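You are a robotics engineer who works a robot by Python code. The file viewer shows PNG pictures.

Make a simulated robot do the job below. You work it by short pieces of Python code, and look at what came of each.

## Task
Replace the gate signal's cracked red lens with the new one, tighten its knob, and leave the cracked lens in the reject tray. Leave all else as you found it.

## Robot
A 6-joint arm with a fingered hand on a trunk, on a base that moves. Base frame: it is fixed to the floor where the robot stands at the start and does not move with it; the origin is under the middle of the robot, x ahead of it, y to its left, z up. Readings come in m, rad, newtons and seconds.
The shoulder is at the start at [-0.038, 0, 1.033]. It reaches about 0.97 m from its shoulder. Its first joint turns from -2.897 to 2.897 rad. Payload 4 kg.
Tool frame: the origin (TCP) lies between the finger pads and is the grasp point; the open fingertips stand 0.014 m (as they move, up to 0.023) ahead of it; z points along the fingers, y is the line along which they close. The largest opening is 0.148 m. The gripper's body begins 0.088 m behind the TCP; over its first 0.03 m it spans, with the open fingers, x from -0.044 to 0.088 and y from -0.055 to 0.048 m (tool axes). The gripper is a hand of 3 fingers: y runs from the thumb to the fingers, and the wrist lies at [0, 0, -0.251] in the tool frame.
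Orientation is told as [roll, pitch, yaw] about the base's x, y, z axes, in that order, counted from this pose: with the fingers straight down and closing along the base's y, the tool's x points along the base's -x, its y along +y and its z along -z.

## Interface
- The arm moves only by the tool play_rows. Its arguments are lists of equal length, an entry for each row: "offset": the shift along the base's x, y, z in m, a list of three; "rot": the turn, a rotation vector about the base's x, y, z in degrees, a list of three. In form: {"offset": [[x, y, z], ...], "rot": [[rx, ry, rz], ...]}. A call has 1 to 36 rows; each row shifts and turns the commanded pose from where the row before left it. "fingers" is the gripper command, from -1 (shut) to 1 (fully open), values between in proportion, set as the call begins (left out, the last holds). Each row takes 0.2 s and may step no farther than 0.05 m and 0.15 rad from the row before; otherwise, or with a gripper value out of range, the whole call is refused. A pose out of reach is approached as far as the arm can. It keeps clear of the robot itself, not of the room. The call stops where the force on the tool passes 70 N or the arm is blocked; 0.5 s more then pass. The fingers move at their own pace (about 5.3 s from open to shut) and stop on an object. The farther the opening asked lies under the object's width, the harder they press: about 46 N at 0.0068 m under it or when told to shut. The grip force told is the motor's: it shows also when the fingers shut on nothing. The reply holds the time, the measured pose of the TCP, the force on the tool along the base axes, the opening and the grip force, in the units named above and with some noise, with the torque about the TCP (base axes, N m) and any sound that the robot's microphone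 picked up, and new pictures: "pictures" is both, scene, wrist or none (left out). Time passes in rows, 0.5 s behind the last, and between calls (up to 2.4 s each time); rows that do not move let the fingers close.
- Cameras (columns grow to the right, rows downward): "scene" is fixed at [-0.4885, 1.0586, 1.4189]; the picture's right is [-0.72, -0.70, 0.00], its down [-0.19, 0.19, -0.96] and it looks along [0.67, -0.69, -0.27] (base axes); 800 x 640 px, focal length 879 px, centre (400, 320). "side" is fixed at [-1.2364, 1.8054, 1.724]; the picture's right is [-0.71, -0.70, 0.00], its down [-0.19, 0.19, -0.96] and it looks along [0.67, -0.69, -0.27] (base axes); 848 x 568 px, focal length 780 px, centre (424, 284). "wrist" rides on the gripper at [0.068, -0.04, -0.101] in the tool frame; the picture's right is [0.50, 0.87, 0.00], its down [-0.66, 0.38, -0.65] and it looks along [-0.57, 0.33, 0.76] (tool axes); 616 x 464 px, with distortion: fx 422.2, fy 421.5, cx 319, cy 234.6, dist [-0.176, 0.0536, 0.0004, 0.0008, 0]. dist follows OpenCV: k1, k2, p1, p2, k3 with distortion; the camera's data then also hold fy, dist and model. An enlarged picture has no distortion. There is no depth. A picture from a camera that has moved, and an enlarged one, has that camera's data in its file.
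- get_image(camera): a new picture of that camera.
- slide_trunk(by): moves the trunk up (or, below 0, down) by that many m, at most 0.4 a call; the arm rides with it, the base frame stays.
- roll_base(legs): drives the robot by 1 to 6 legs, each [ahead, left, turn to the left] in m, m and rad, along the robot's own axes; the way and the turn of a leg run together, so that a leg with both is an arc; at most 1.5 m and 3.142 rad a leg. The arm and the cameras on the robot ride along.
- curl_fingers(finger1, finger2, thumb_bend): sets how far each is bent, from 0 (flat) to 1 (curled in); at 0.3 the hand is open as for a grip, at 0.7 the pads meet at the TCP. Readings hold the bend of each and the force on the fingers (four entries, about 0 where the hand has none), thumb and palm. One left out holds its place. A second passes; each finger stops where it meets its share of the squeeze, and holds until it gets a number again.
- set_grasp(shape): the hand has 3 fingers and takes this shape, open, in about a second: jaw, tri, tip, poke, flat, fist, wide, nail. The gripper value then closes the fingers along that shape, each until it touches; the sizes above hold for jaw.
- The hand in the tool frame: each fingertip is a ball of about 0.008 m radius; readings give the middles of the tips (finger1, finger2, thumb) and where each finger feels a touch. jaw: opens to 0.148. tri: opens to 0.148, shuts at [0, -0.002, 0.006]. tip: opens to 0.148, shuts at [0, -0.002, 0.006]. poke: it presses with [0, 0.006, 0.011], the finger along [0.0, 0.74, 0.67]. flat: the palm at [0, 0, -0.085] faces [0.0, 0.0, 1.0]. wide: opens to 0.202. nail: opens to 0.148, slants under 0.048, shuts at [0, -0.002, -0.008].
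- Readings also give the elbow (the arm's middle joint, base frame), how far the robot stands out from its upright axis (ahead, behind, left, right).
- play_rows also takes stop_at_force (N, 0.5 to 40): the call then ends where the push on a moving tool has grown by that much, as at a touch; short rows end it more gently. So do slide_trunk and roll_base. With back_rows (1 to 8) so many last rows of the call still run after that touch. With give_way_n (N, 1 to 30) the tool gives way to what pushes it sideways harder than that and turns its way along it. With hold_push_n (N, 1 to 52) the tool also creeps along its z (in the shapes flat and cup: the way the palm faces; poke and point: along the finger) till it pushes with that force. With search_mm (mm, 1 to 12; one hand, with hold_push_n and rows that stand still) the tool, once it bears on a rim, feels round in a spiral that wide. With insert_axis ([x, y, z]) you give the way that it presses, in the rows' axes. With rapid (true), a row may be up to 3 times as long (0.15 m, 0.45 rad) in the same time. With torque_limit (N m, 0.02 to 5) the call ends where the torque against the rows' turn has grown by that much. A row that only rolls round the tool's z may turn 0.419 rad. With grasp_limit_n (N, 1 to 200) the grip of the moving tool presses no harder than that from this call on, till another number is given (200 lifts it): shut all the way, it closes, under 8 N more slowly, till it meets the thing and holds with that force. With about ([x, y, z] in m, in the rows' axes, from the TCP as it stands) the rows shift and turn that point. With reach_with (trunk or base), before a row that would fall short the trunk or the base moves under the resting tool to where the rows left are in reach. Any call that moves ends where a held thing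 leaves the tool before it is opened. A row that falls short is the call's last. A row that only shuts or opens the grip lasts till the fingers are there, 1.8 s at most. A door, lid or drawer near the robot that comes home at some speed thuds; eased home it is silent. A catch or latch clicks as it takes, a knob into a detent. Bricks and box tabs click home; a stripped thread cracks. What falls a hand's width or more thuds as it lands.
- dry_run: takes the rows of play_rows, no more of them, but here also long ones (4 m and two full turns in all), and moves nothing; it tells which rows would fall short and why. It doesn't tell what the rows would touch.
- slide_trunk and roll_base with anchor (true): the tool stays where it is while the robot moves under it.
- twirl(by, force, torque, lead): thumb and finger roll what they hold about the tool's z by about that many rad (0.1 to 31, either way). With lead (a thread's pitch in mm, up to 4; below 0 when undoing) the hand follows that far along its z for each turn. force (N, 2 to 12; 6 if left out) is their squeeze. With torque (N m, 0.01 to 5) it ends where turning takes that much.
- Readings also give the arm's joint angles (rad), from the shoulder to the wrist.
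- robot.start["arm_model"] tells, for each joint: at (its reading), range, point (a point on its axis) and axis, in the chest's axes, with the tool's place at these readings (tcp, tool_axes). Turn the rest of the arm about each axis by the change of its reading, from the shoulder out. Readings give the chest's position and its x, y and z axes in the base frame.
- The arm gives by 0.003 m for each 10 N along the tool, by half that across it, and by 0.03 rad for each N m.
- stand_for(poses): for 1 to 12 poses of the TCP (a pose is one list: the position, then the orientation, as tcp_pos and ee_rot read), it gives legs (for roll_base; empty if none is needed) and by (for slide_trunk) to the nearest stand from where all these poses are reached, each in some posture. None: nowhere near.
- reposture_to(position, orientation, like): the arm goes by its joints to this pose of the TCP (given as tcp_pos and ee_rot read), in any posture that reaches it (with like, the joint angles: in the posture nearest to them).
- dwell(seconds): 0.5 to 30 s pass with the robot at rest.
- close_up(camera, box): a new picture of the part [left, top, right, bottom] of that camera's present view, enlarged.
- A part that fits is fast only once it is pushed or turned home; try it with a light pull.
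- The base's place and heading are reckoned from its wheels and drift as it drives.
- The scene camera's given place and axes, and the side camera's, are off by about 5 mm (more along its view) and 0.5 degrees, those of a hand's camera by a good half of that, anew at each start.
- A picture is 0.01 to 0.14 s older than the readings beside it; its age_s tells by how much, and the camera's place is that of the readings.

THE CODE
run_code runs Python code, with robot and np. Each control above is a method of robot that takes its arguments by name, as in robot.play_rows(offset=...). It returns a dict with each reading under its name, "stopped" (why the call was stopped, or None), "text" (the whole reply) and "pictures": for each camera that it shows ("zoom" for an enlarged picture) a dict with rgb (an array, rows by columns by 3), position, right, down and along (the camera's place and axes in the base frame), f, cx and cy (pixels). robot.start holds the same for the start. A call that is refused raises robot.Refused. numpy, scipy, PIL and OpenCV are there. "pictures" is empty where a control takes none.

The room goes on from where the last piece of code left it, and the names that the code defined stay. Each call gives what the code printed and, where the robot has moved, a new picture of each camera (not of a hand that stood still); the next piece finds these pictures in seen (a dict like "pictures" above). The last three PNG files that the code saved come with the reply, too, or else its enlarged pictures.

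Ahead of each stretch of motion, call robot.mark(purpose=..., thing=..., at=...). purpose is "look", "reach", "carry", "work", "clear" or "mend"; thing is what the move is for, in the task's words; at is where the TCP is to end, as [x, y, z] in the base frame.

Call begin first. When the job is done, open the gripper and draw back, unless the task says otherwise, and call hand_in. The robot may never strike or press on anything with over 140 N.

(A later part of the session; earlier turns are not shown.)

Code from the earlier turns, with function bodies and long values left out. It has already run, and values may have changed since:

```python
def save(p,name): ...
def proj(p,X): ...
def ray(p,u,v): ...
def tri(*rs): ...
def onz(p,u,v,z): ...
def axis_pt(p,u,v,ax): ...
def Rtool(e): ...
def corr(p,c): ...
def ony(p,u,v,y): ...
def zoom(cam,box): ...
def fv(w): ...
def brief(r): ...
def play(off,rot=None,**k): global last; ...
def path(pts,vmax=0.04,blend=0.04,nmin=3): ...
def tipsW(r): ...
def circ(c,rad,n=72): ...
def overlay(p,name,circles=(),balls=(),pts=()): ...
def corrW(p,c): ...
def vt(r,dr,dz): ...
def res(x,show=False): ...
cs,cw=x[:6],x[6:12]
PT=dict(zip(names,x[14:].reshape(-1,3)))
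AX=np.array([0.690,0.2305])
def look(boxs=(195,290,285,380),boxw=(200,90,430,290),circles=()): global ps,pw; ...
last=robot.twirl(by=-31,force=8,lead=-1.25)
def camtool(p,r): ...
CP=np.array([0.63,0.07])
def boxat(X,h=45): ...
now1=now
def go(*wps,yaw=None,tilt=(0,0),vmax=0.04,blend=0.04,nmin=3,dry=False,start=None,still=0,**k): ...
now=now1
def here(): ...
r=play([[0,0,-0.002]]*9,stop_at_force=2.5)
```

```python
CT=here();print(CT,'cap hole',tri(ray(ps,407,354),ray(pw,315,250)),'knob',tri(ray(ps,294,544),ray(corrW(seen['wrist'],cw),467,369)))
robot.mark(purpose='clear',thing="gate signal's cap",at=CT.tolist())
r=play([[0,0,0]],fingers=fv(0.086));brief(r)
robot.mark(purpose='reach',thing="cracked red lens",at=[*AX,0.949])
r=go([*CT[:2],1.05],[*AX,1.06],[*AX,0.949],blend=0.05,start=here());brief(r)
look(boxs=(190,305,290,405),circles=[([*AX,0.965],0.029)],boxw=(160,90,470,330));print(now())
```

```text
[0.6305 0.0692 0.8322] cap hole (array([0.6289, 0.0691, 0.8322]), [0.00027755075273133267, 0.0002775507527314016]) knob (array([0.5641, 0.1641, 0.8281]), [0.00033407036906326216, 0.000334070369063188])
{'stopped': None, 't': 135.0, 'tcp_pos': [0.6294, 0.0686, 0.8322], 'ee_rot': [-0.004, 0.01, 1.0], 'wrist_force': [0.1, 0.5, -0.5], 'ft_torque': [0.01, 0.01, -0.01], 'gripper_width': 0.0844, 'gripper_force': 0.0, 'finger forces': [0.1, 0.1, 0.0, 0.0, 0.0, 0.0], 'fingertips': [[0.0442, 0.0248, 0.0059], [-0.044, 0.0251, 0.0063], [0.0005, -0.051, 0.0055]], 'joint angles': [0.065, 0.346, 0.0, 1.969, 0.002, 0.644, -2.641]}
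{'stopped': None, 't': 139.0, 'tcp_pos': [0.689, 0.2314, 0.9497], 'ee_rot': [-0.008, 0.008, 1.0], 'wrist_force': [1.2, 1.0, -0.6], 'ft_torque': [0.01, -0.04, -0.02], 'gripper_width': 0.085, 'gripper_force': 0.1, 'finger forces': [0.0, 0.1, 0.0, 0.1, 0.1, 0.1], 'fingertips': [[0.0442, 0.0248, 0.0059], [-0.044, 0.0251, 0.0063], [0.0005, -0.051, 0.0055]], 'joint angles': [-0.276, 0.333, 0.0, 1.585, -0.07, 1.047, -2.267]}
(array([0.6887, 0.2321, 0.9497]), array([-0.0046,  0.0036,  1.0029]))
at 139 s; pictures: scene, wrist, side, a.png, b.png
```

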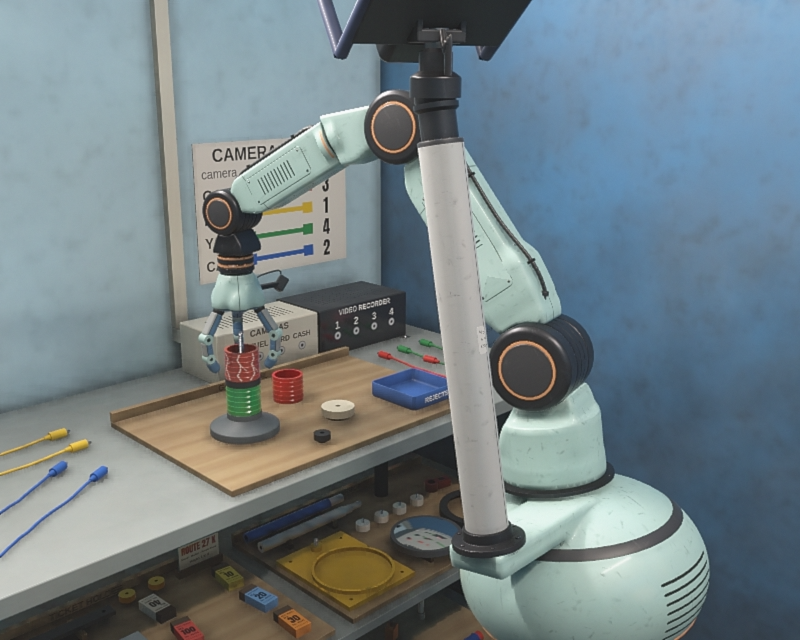

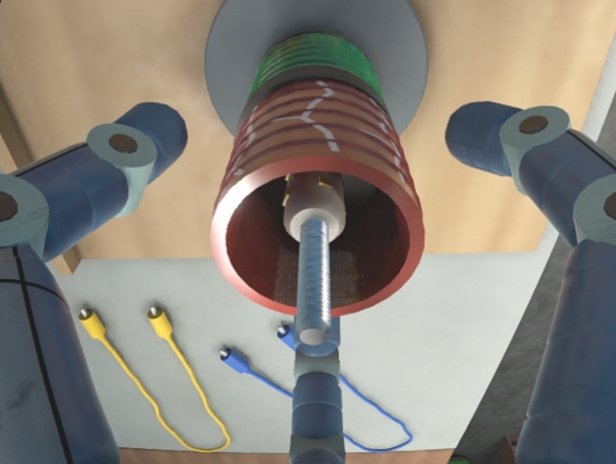

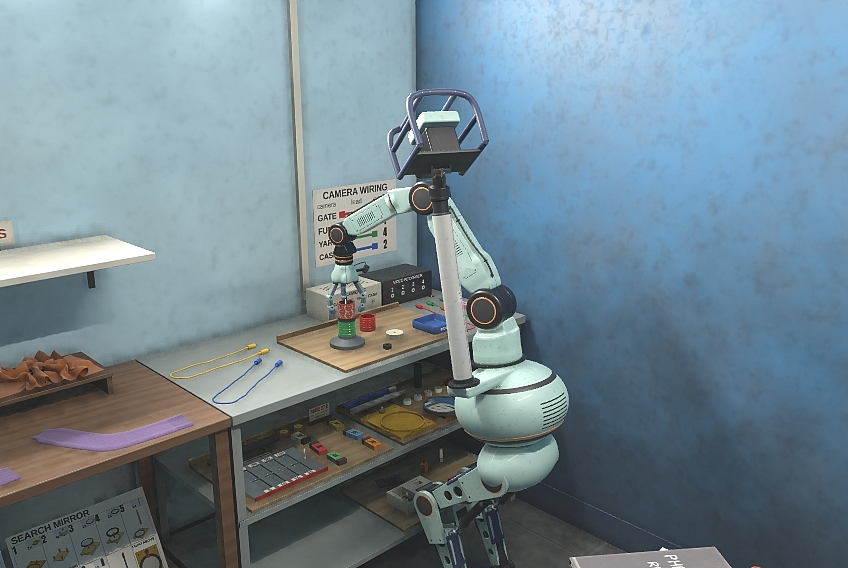

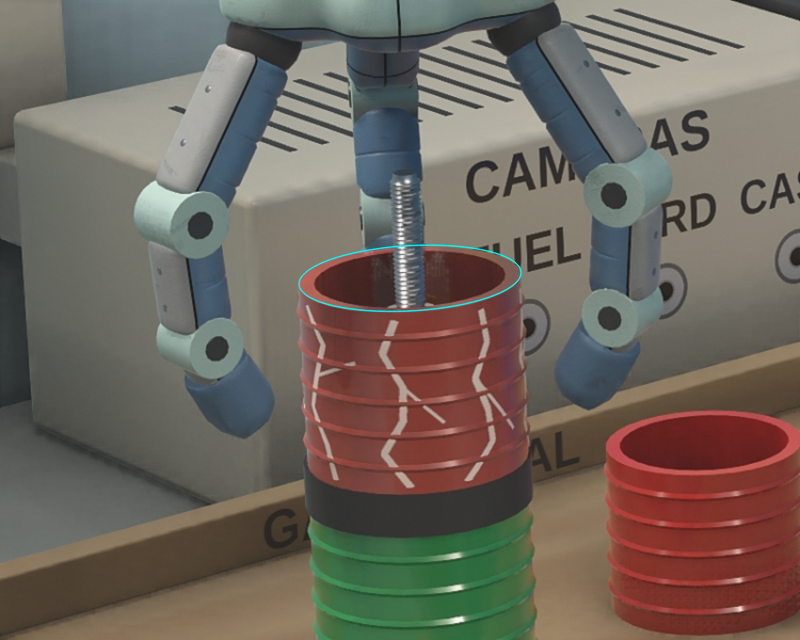

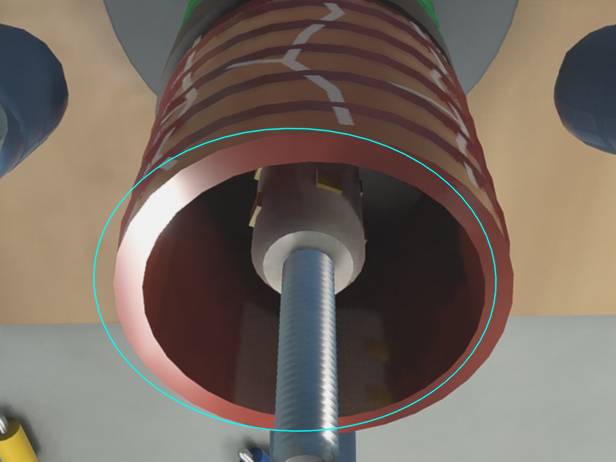

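```python
r=play([[0,0,0]],fingers=fv(0.044),grasp_limit_n=10);print(r['text'])
if min(r['finger forces'][i] for i in (0,1,4))>1.5:
    lensgrip=(last,now(),corrW(zoom('wrist',(160,90,470,330)),cw))
    robot.mark(purpose='carry',thing="cracked red lens",at=[*AX,1.045])
    off,_=path([[0,0,0],[0,0,0.095]],vmax=0.012)
    r=play(off,stop_at_force=8);brief(r)
look(boxs=(185,290,295,400),boxw=(200,0,430,200))
```

```text
t: 140.2
tcp_pos: [0.6891, 0.2313, 0.9499]
ee_rot: [-0.008, 0.008, 1.0]
wrist_force: [-0.3, -0.5, -0.2]
mean force: [0.21, -0.33, 0.17]
ft_torque: [-0.06, -0.01, 0.02]
gripper_width: 0.0559
gripper_force: 10.1
shape: tip
bend: [0.56, 0.56, 0.55]
finger forces: [8.0, 7.5, 0.0, 0.1, 7.4, 0.0]
fingertips: [[0.0298, 0.017, 0.0053], [-0.0299, 0.0167, 0.0047], [0.0005, -0.0343, 0.0048]]
touch: [[0.0254, 0.0149, 0.0046], [-0.0243, 0.0147, 0.0053], [0.0003, -0.0285, 0.0055]]
joint angles: [-0.276, 0.333, 0.0, 1.585, -0.07, 1.045, -2.267]
elbow: [0.385, 0.1462, 1.3394]
joints allow a turn about the tool's z of: [5.236, -0.698]
trunk travel left (down, up): [-0.183, 0.134]
robot x, y, heading: [0.2079, 0.1005, -0.003]
stands out: [0.547, 0.312, 0.36, 0.26]
chest position: [0.1409, 0.1015, 1.0374]
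chest axes: [[0.9828, -0.0038, -0.1847], [0.0039, 1.0, 0.0], [0.1847, -0.0007, 0.9828]]
{'stopped': None, 't': 144.7, 'tcp_pos': [0.6906, 0.2309, 1.0443], 'ee_rot': [-0.008, 0.006, 1.0], 'wrist_force': [0.0, 0.2, 0.2], 'ft_torque': [-0.03, 0.0, -0.01], 'gripper_width': 0.0559, 'gripper_force': 10.4, 'finger forces': [7.9, 7.7, 0.0, 0.1, 7.3, 0.1], 'fingertips': [[0.0298, 0.017, 0.0053], [-0.0299, 0.0167, 0.0047], [0.0005, -0.0343, 0.0048]], 'joint angles': [-0.283, 0.258, 0.0, 1.421, -0.065, 1.286, -2.278]}
at 145 s; pictures: scene, wrist, side, a.png, b.png
```

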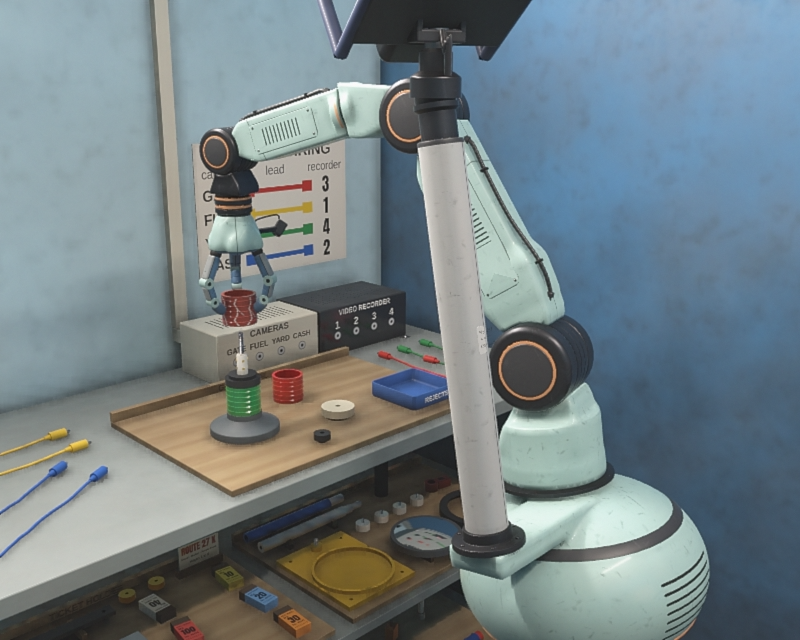

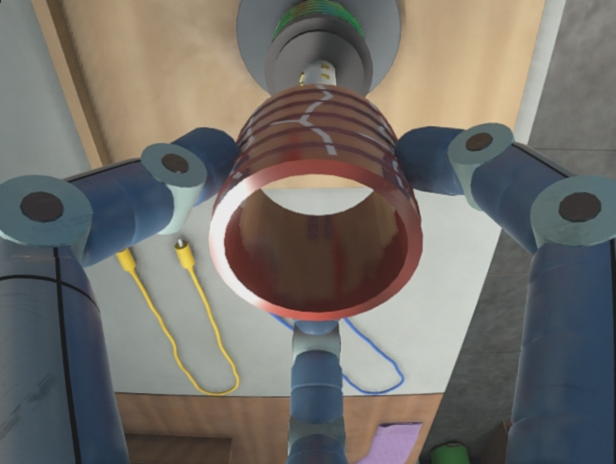

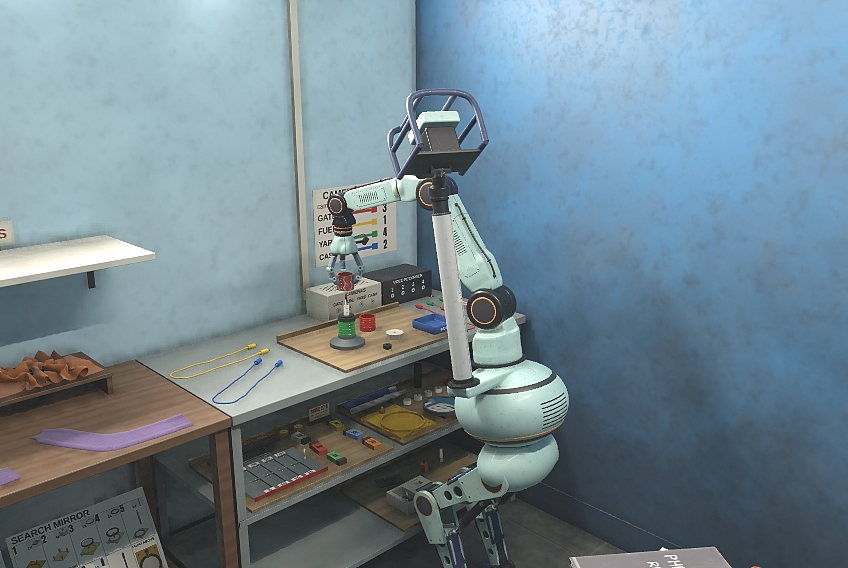

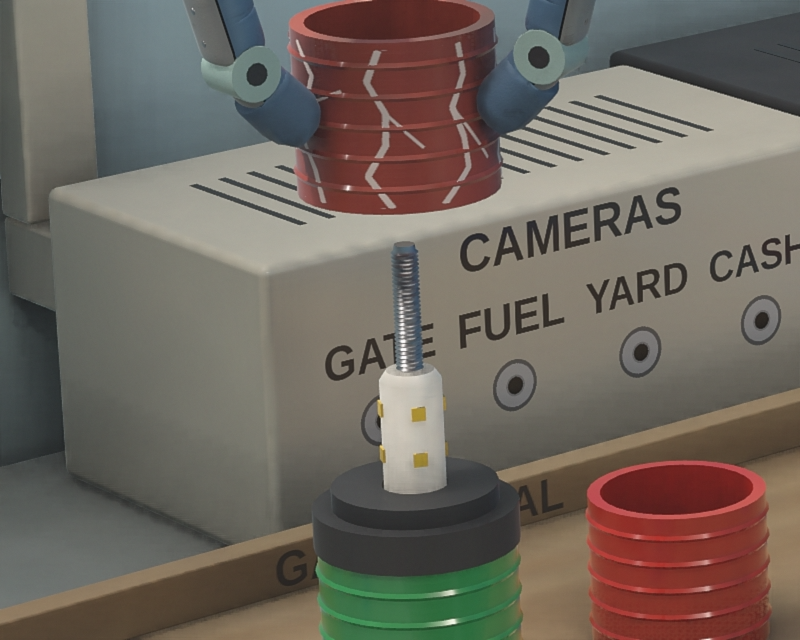

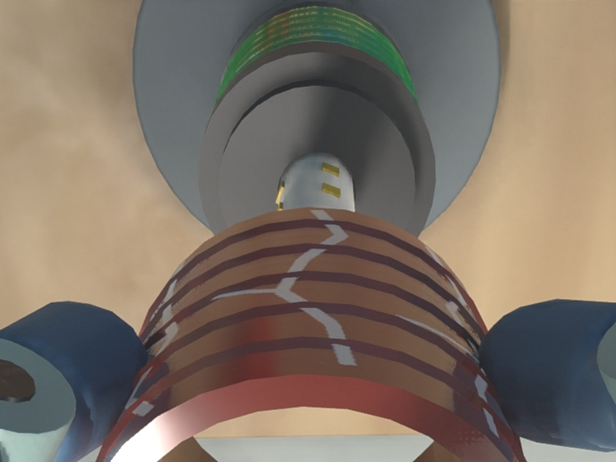

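```python
ring_ps,ring_pw=ps,pw
TP=np.array([0.603,-0.105])
wp=[[0.66,0.12,1.045],[*TP,0.96],[*TP,0.862]]
d=go(*wp,yaw=0.8,blend=0.06,dry=True);print(d['text'])
if 'every row' in d['text']:
    robot.mark(purpose='carry',thing="cracked red lens",at=[*TP,0.85])
    r=go(*wp,yaw=0.8,tilt=(0.005,0),blend=0.06,start=here());brief(r)
    r=play([[0,0,-0.002]]*10,stop_at_force=2.5);brief(r)
look(boxs=boxat([*TP,0.86],50),boxw=(100,20,530,350));print(now())
```

```text
every row is in reach
fingertips at the last pose, as now bent (base frame): [[0.568, -0.113, 0.857], [0.61, -0.07, 0.857], [0.626, -0.127, 0.858]]
{'stopped': None, 't': 148.4, 'tcp_pos': [0.6011, -0.1045, 0.8605], 'ee_rot': [-0.002, 0.005, 0.798], 'wrist_force': [-0.4, -0.8, -0.5], 'ft_torque': [-0.01, 0.01, -0.01], 'gripper_width': 0.0559, 'gripper_force': 10.6, 'finger forces': [8.4, 7.7, 0.0, 0.0, 6.8, 0.0], 'fingertips': [[0.0292, 0.0172, 0.0056], [-0.0299, 0.0167, 0.0047], [0.0005, -0.0343, 0.0048]], 'joint angles': [0.461, 0.337, 0.0, 1.897, 0.115, 0.742, -2.913]}
{'stopped': "stopped in row 9: the force on the tool changed by as much as was asked; the commanded pose now lies on the row's line, as far along as the tool got", 't': 150.6, 'tcp_pos': [0.6035, -0.1057, 0.8503], 'ee_rot': [-0.003, 0.005, 0.798], 'wrist_force': [0.7, 0.1, 1.3], 'ft_torque': [-0.05, 0.01, -0.02], 'gripper_width': 0.0559, 'gripper_force': 10.0, 'finger forces': [8.7, 8.1, 0.0, 0.0, 7.2, 0.0], 'fingertips': [[0.0289, 0.018, 0.0043], [-0.0299, 0.0167, 0.0047], [0.0005, -0.0343, 0.0048]], 'joint angles': [0.456, 0.361, 0.0, 1.899, 0.117, 0.714, -2.911]}
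(array([ 0.6035, -0.1032,  0.8504]), array([-0.005 , -0.0011,  0.8028]))
at 151 s; pictures: scene, wrist, side, a.png, b.png
```

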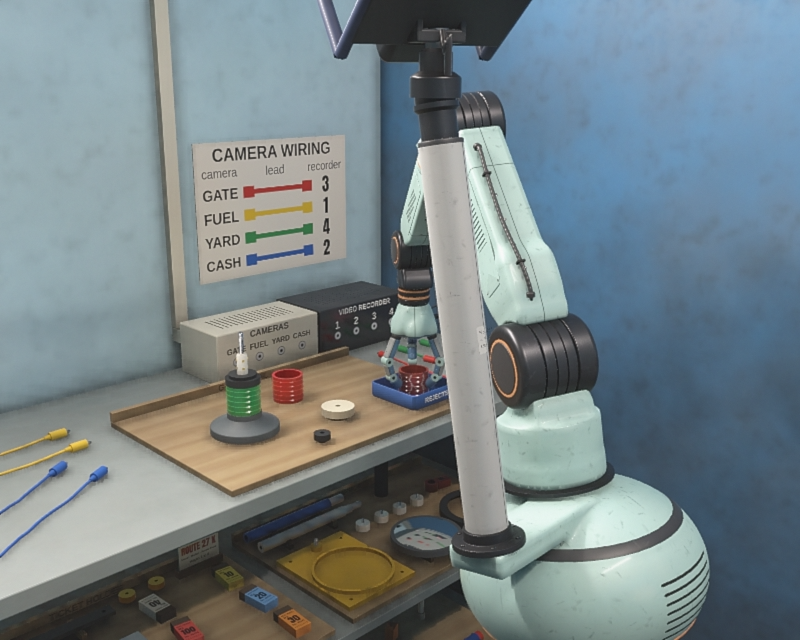

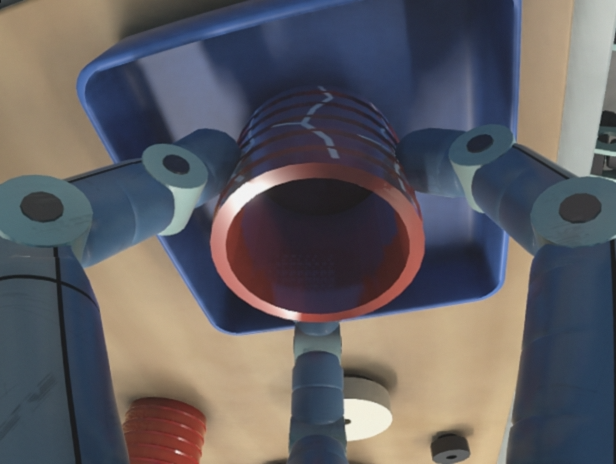

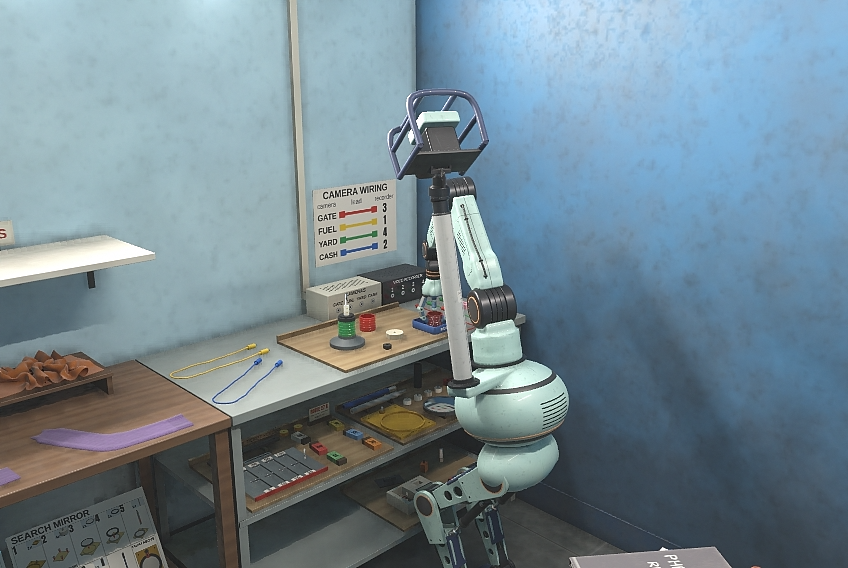

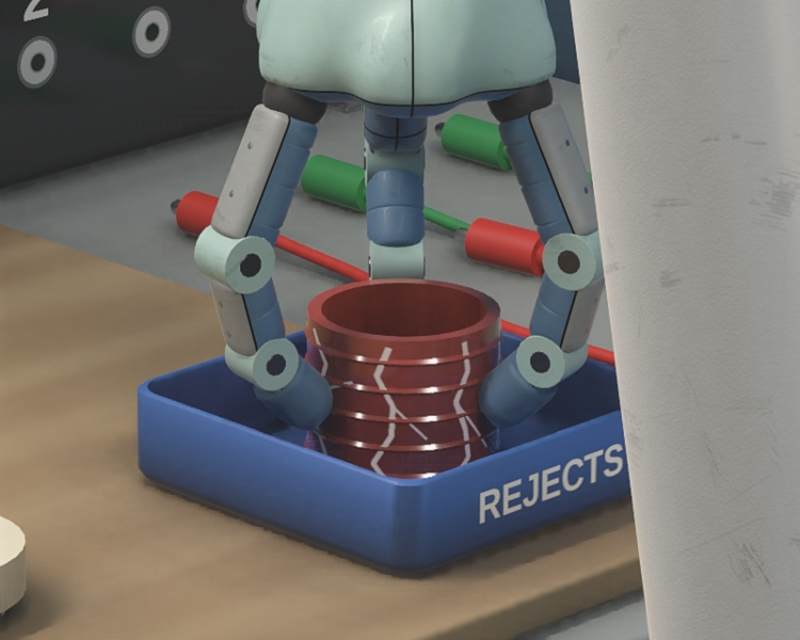

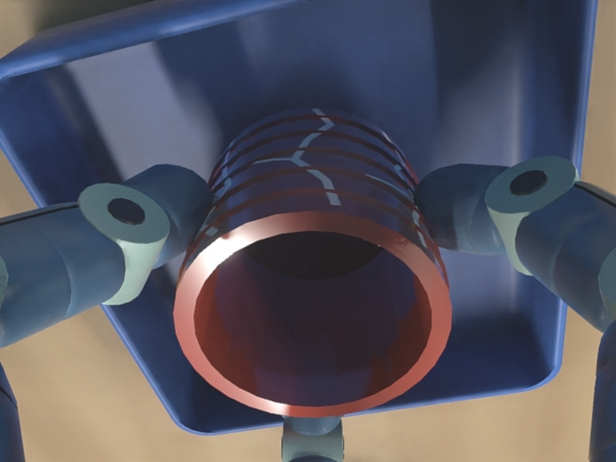

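```python
H=here()
robot.mark(purpose='clear',thing="cracked red lens",at=H.tolist())
r=play([[0,0,0]],fingers=fv(0.073));brief(r)
NP=PT['new'][:2]
robot.mark(purpose='reach',thing="new red lens",at=[*NP,0.888])
r=go([*H[:2],0.935],[*NP,0.935],[*NP,0.888],yaw=1.0,blend=0.04,start=here(),fingers=fv(0.080));brief(r)
look(boxs=boxat([*NP,0.87],45),circles=[([*NP,0.862],0.029)],boxw=(160,40,470,300));print(now())
```

```text
{'stopped': None, 't': 151.8, 'tcp_pos': [0.6035, -0.1057, 0.85], 'ee_rot': [-0.003, 0.005, 0.798], 'wrist_force': [0.6, 0.1, 0.1], 'ft_torque': [0.0, -0.03, -0.01], 'gripper_width': 0.0731, 'gripper_force': 0.0, 'finger forces': [0.0, 0.1, 0.0, 0.0, 0.0, 0.0], 'fingertips': [[0.0379, 0.0221, 0.0049], [-0.0377, 0.0225, 0.0051], [0.0002, -0.044, 0.0061]], 'joint angles': [0.457, 0.361, 0.0, 1.899, 0.119, 0.712, -2.913]}
{'stopped': None, 't': 154.8, 'tcp_pos': [0.7597, 0.078, 0.8869], 'ee_rot': [0.001, 0.003, 0.994], 'wrist_force': [-0.4, 0.1, 0.1], 'ft_torque': [0.01, 0.01, 0.02], 'gripper_width': 0.0798, 'gripper_force': 0.1, 'finger forces': [0.0, 0.0, 0.0, 0.0, 0.0, 0.1], 'fingertips': [[0.0418, 0.0237, 0.0059], [-0.0416, 0.0239, 0.0065], [0.0, -0.0482, 0.0062]], 'joint angles': [0.035, 0.538, 0.0, 1.405, 0.003, 1.014, -2.606]}
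(array([0.7619, 0.078 , 0.8865]), array([-0.0005,  0.0018,  0.9969]))
at 155 s; pictures: scene, wrist, side, a.png, b.png
```

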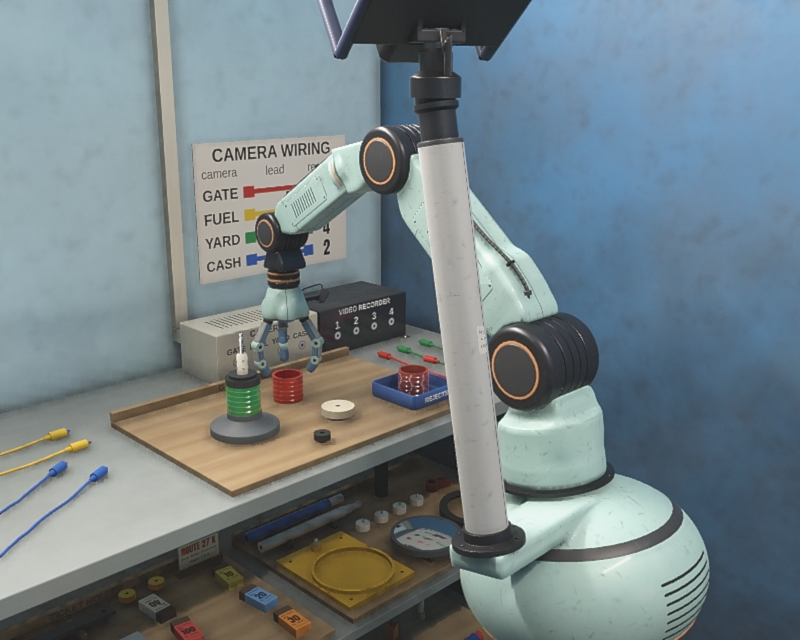

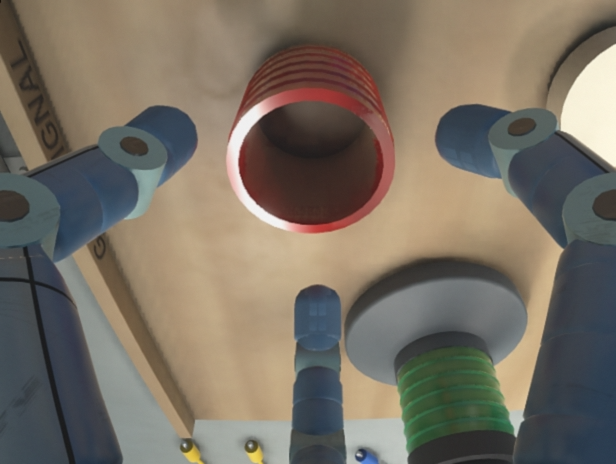

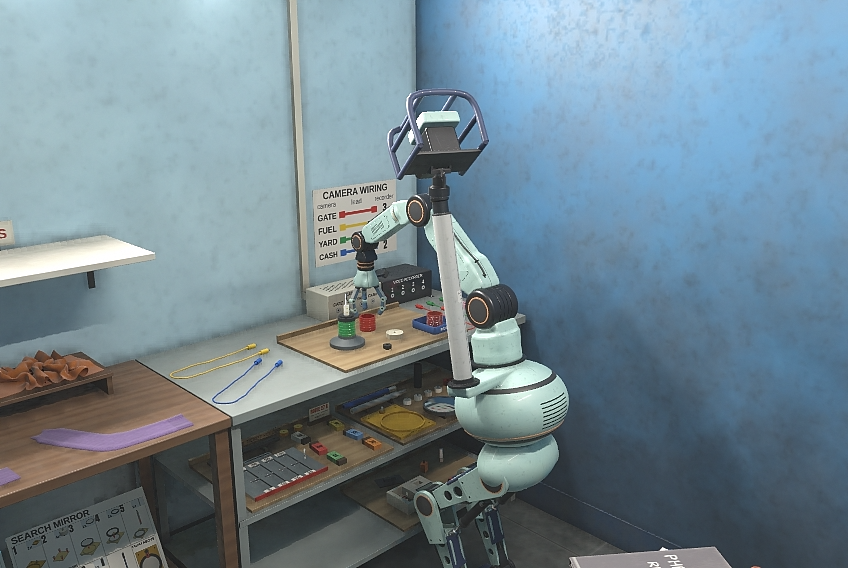

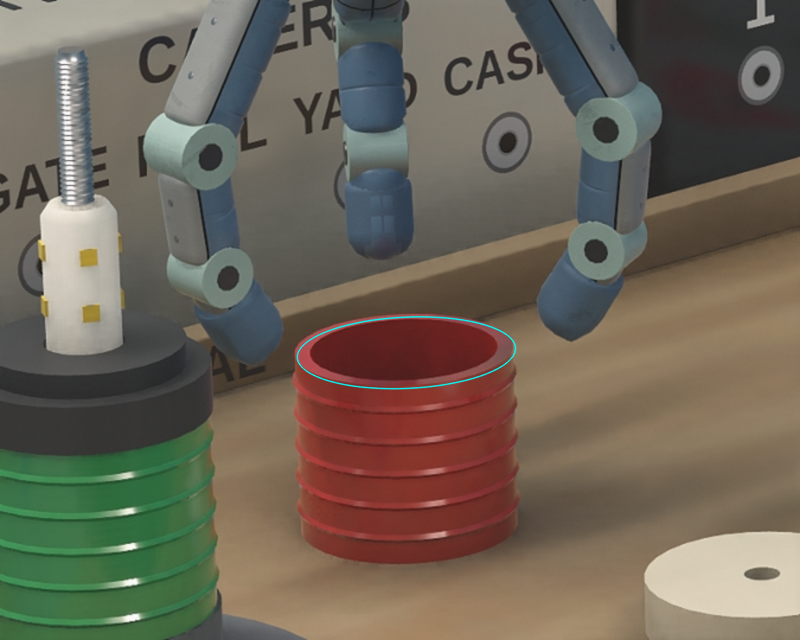

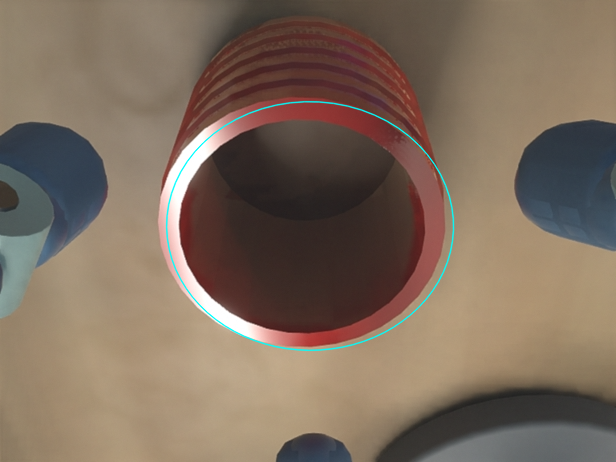

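```python
H=here();tgt=[H[0]+0.0018,H[1]-0.0016,0.847]
robot.mark(purpose='reach',thing="new red lens",at=tgt)
r=go(tgt,start=H,vmax=0.015,fingers=fv(0.085));brief(r)
r=play([[0,0,0]],fingers=fv(0.044),grasp_limit_n=10);print(r['text'])
if min(r['finger forces'][i] for i in (0,1,4))>1.5:
    H=here();newgrip=(last,now())
    robot.mark(purpose='carry',thing="new red lens",at=[*AX,1.042])
    r=go([H[0]-0.005,H[1],0.93],[0.725,0.12,1.065],[*AX,1.065],[*AX,1.042],blend=0.05,start=H);brief(r)
look(boxs=(185,280,295,390),boxw=(160,20,470,330));print(now())
```

```text
{'stopped': None, 't': 156.0, 'tcp_pos': [0.7634, 0.0763, 0.8479], 'ee_rot': [0.001, 0.003, 0.994], 'wrist_force': [0.8, -0.1, 0.0], 'ft_torque': [-0.01, -0.02, 0.02], 'gripper_width': 0.0847, 'gripper_force': 0.0, 'finger forces': [0.0, 0.0, 0.0, 0.0, 0.0, 0.0], 'fingertips': [[0.0428, 0.025, 0.0062], [-0.0434, 0.0247, 0.0052], [0.0003, -0.0504, 0.0058]], 'joint angles': [0.038, 0.595, 0.0, 1.421, 0.005, 0.942, -2.609]}
t: 157.2
tcp_pos: [0.7633, 0.0764, 0.8478]
ee_rot: [-0.001, 0.003, 0.994]
wrist_force: [0.7, 0.1, -0.1]
mean force: [0.07, -0.06, 0.03]
ft_torque: [0.02, -0.01, 0.02]
gripper_width: 0.0538
gripper_force: 10.3
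shape: tip
bend: [0.56, 0.56, 0.56]
finger forces: [8.7, 8.0, 0.0, 0.0, 8.0, 0.0]
fingertips: [[0.0303, 0.0164, 0.0046], [-0.0296, 0.0172, 0.0047], [0.0003, -0.0323, 0.0051]]
touch: [[0.025, 0.0154, 0.0049], [-0.0245, 0.0148, 0.0047], [-0.0002, -0.0278, 0.0046]]
joint angles: [0.038, 0.595, 0.0, 1.421, 0.005, 0.941, -2.609]
elbow: [0.458, 0.0909, 1.2724]
joints allow a turn about the tool's z of: [5.585, -0.349]
trunk travel left (down, up): [-0.183, 0.134]
robot x, y, heading: [0.2079, 0.1005, -0.003]
stands out: [0.62, 0.312, 0.36, 0.26]
chest position: [0.1409, 0.1015, 1.0374]
chest axes: [[0.9828, -0.0038, -0.1847], [0.0039, 1.0, 0.0], [0.1847, -0.0007, 0.9828]]
{'stopped': None, 't': 160.1, 'tcp_pos': [0.6876, 0.2295, 1.0403], 'ee_rot': [-0.001, 0.005, 0.994], 'wrist_force': [-0.2, -0.7, -1.1], 'ft_torque': [0.04, 0.04, 0.01], 'gripper_width': 0.0536, 'gripper_force': 9.8, 'finger forces': [8.5, 7.9, 0.0, 0.1, 8.0, 0.0], 'fingertips': [[0.03, 0.0171, 0.0062], [-0.0296, 0.0172, 0.0047], [0.0003, -0.0323, 0.0051]], 'joint angles': [-0.279, 0.253, 0.0, 1.438, -0.058, 1.276, -2.278]}
(array([0.6906, 0.2311, 1.0406]), array([-0.0021,  0.0016,  0.9962]))
at 160 s; pictures: scene, wrist, side, a.png, b.png
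```

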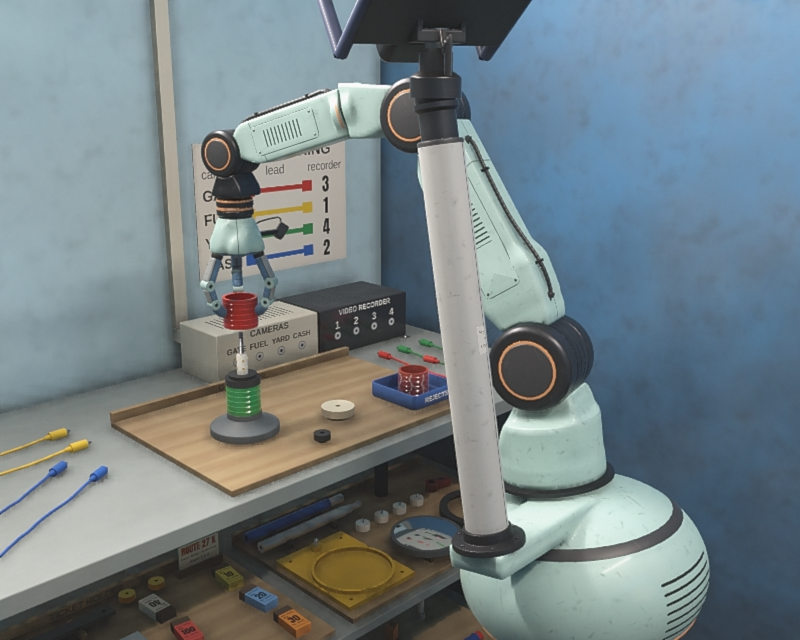

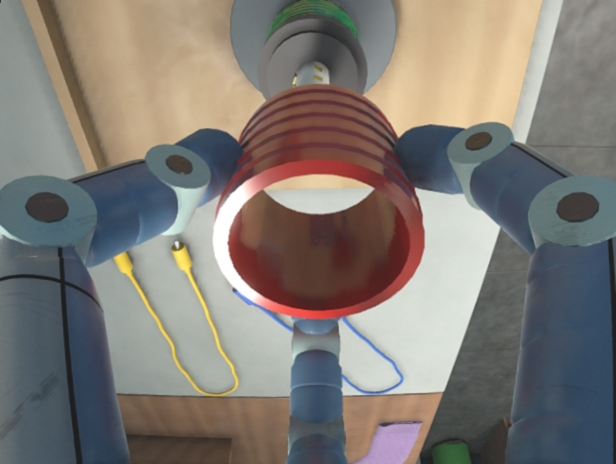

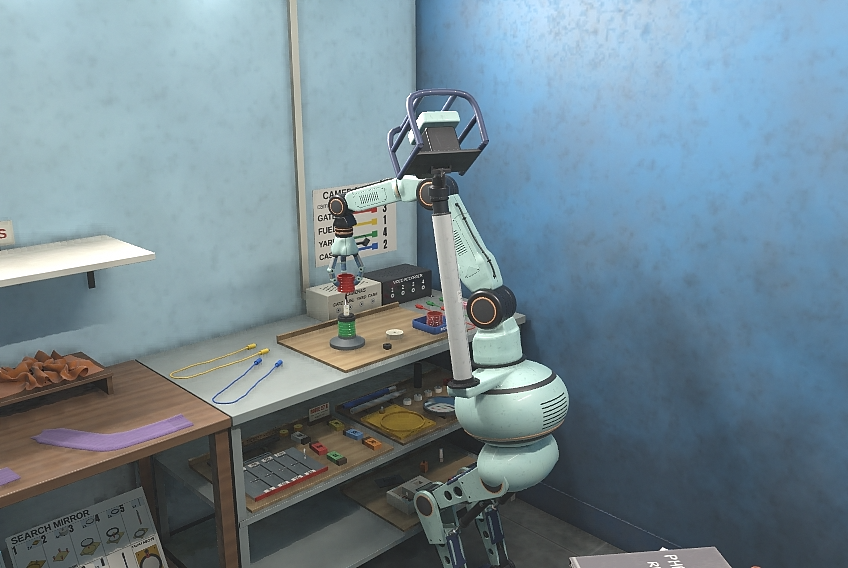

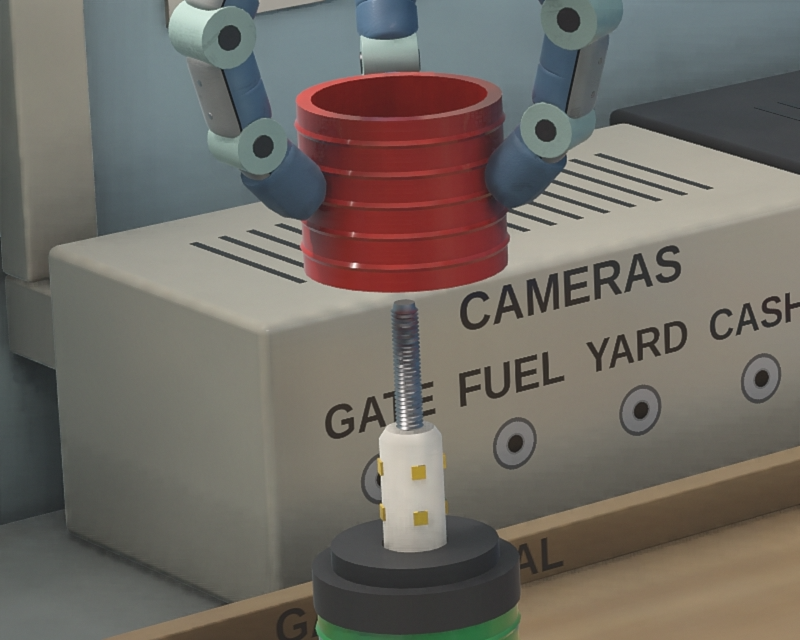

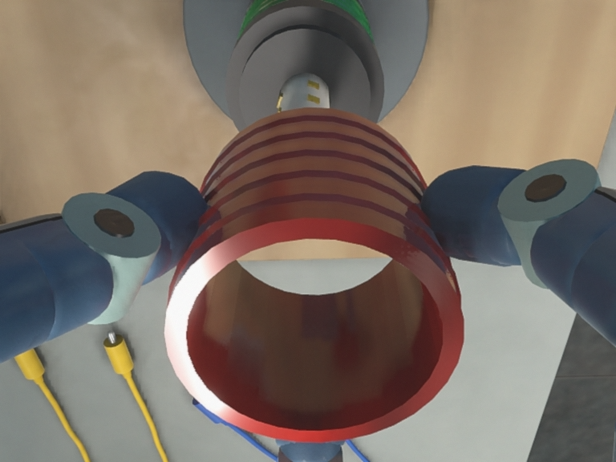

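```python
print('lens top',tri(ray(ps,399,95),ray(pw,314,349)))
robot.mark(purpose='carry',thing="new red lens",at=[*AX,0.951])
off,_=path([[0,0,0],[0.001,0.0003,0.9615-1.0405]],vmax=0.02)
r=play(off);brief(r)
look(boxs=(210,335,274,399),boxw=(220,40,420,190),circles=[([*AX,0.915],0.03),([*AX,0.921],0.024)]);print(now())
pw2=corrW(zoom('wrist',(170,130,470,360)),cw);save(pw2,'c.png')
```

```text
lens top (array([0.6886, 0.2301, 1.0565]), [0.000604326679608333, 0.0006043266796084279])
{'stopped': None, 't': 161.7, 'tcp_pos': [0.6896, 0.23, 0.9629], 'ee_rot': [0.001, 0.003, 0.994], 'wrist_force': [0.6, 0.1, 0.4], 'ft_torque': [0.0, -0.03, -0.01], 'gripper_width': 0.0536, 'gripper_force': 10.1, 'finger forces': [8.5, 7.9, 0.0, 0.0, 8.0, 0.0], 'fingertips': [[0.03, 0.0171, 0.0062], [-0.0296, 0.0172, 0.0047], [0.0003, -0.0323, 0.0051]], 'joint angles': [-0.269, 0.319, 0.0, 1.564, -0.059, 1.082, -2.276]}
(array([0.6908, 0.2291, 0.9625]), array([0.0008, 0.0005, 0.9969]))
at 162 s; pictures: scene, wrist, side, a.png, b.png, c.png
```

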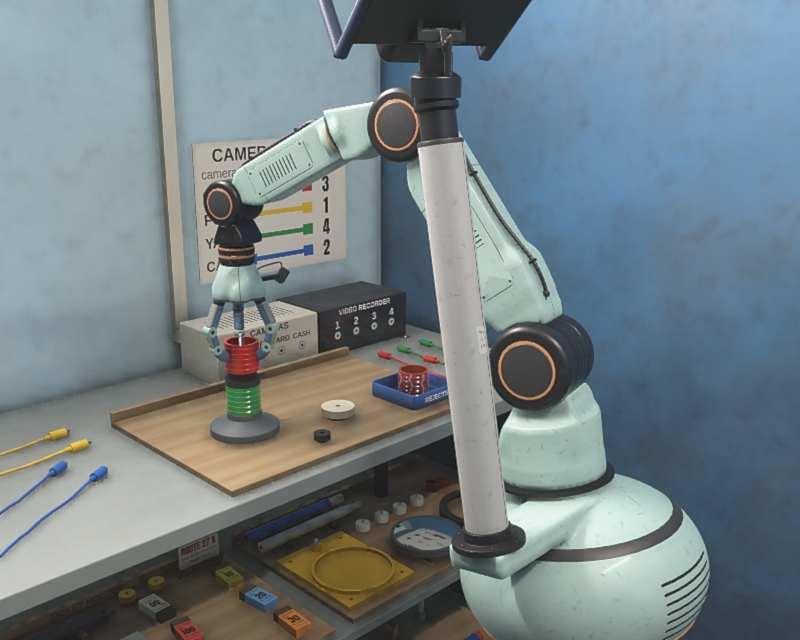

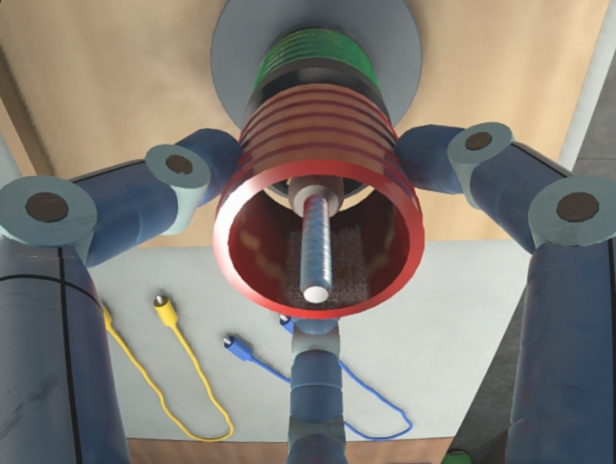

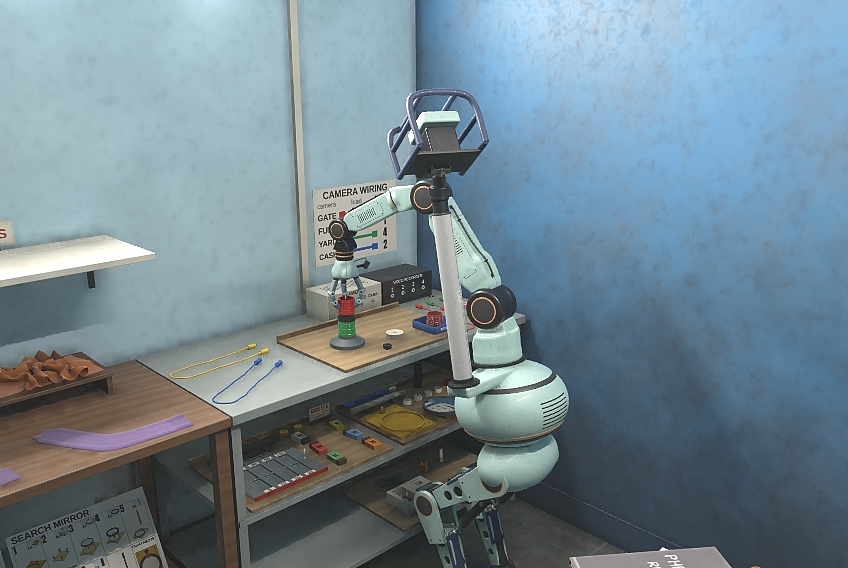

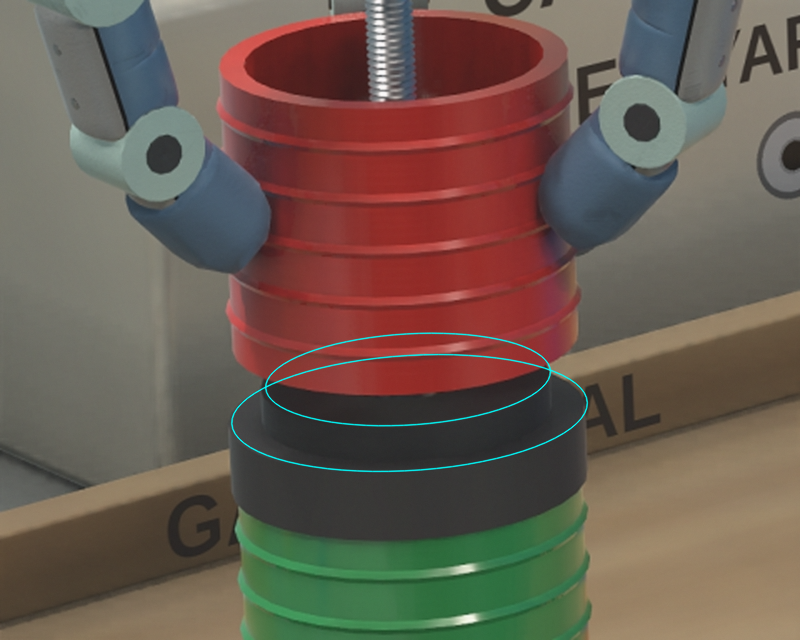

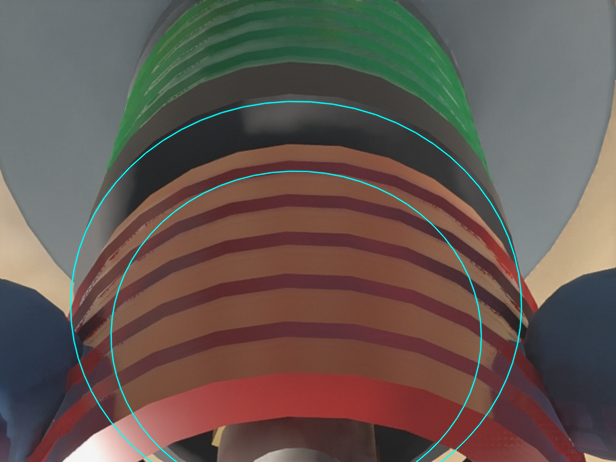

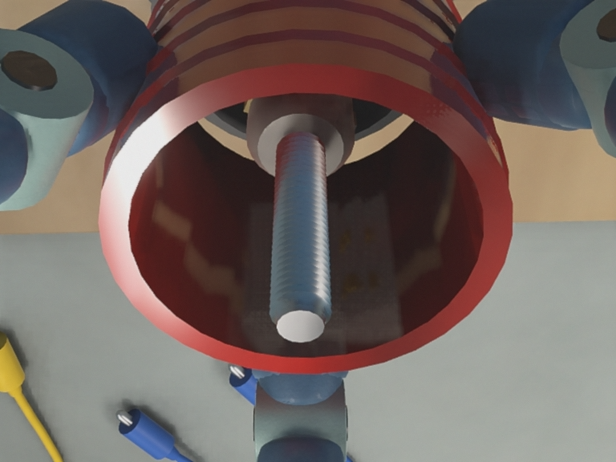

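```python
r=play([[0.0006,-0.0002,-0.002]]+[[0,0,-0.002]]*8,stop_at_force=3);brief(r)
look(boxs=(210,335,274,399),boxw=(170,130,470,360),circles=[([*AX,0.965],0.029)]);print(now())
```

```text
{'stopped': "stopped in row 9: the force on the tool changed by as much as was asked; the commanded pose now lies on the row's line, as far along as the tool got", 't': 164.0, 'tcp_pos': [0.6884, 0.2311, 0.9491], 'ee_rot': [-0.001, 0.003, 0.994], 'wrist_force': [-0.4, 0.4, 0.0], 'ft_torque': [-0.03, -0.01, -0.03], 'gripper_width': 0.0536, 'gripper_force': 9.2, 'finger forces': [8.7, 8.2, 0.1, 0.0, 8.1, 0.0], 'fingertips': [[0.03, 0.0171, 0.0062], [-0.0296, 0.0172, 0.0047], [0.0003, -0.0323, 0.0051]], 'joint angles': [-0.271, 0.333, 0.0, 1.585, -0.061, 1.049, -2.272]}
(array([0.69  , 0.2307, 0.9504]), array([-0.0005,  0.0005,  0.9972]))
at 164 s; pictures: scene, wrist, side, a.png, b.png
```

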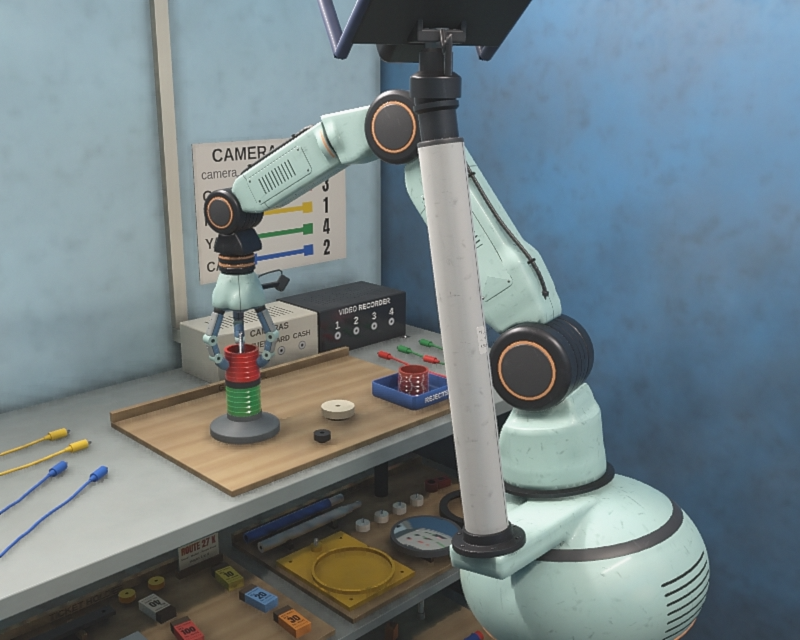

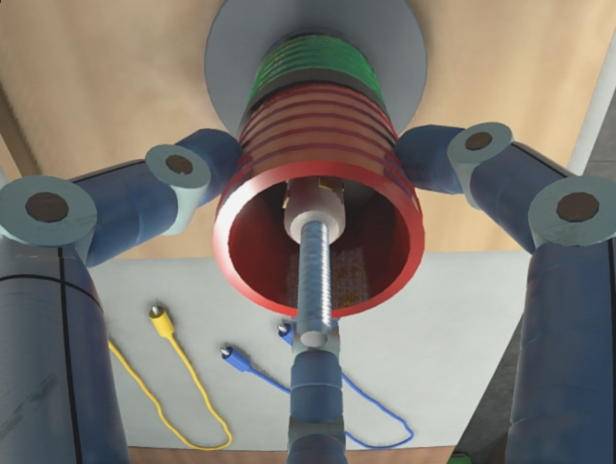

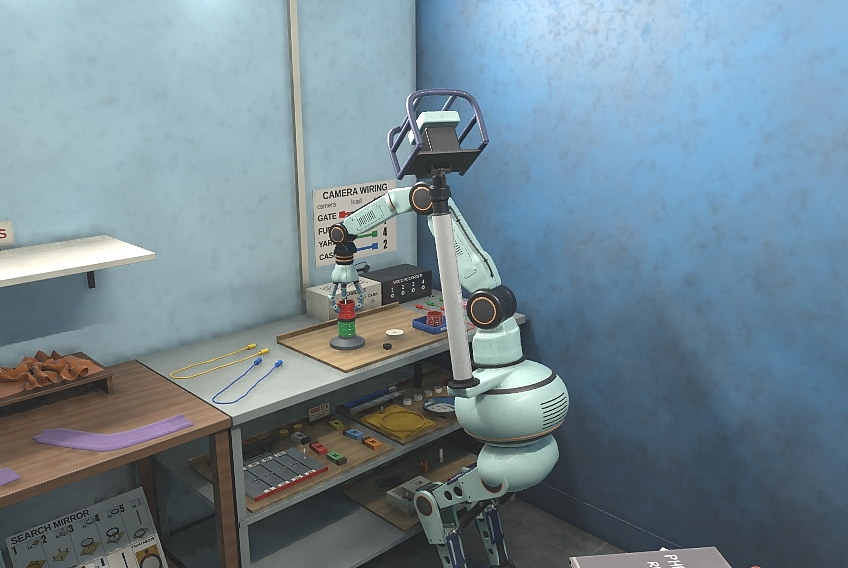

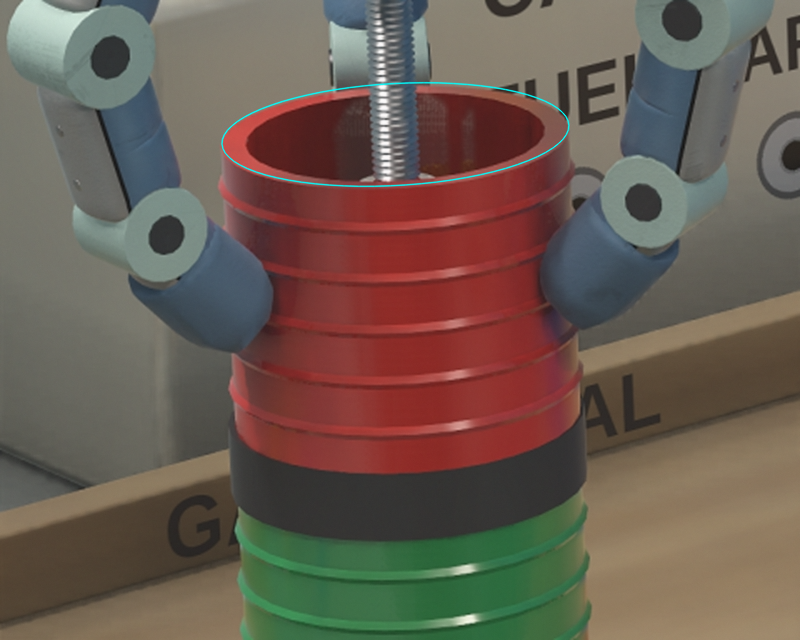

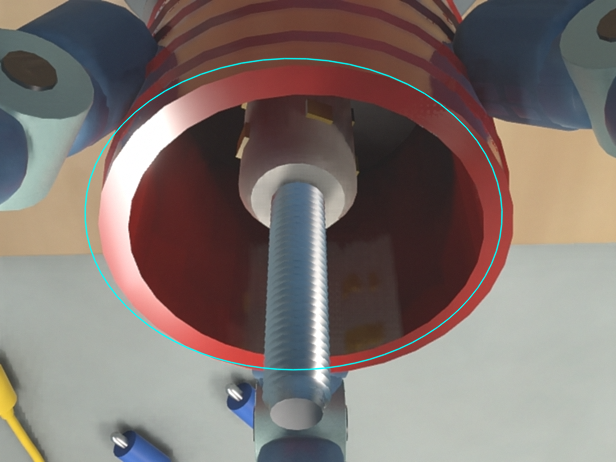

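```python
H=here()
robot.mark(purpose='clear',thing="new red lens",at=H.tolist())
r=play([[0,0,0]],fingers=fv(0.086));brief(r)
tgt=[0.6302,0.0692,0.8322]
robot.mark(purpose='reach',thing="gate signal's cap",at=tgt)
r=go([*H[:2],1.055],[*tgt[:2],1.045],tgt,blend=0.05,start=here());brief(r)
look(boxs=boxat([*CP,0.84]),boxw=(160,90,470,330));print(now())
```

```text
{'stopped': None, 't': 165.1, 'tcp_pos': [0.6884, 0.2311, 0.9488], 'ee_rot': [-0.001, 0.003, 0.994], 'wrist_force': [-0.1, 0.1, -0.2], 'ft_torque': [0.03, 0.02, 0.01], 'gripper_width': 0.0854, 'gripper_force': 0.1, 'finger forces': [0.0, 0.0, 0.0, 0.0, 0.1, 0.1], 'fingertips': [[0.0433, 0.0259, 0.0061], [-0.0447, 0.0252, 0.006], [0.0005, -0.0512, 0.0062]], 'joint angles': [-0.269, 0.333, 0.0, 1.585, -0.061, 1.047, -2.274]}
{'stopped': None, 't': 168.9, 'tcp_pos': [0.6298, 0.0692, 0.831], 'ee_rot': [0.001, 0.003, 0.994], 'wrist_force': [-0.1, -0.9, -0.6], 'ft_torque': [-0.02, -0.01, 0.01], 'gripper_width': 0.0859, 'gripper_force': 0.0, 'finger forces': [0.0, 0.0, 0.1, 0.0, 0.2, 0.0], 'fingertips': [[0.0433, 0.0259, 0.0061], [-0.0434, 0.0258, 0.0058], [0.0005, -0.0512, 0.0062]], 'joint angles': [0.066, 0.346, 0.0, 1.969, 0.014, 0.644, -2.646]}
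(array([0.6315, 0.0697, 0.8317]), array([-0.0012,  0.0012,  0.9972]))
at 169 s; pictures: scene, wrist, side, a.png, b.png
```

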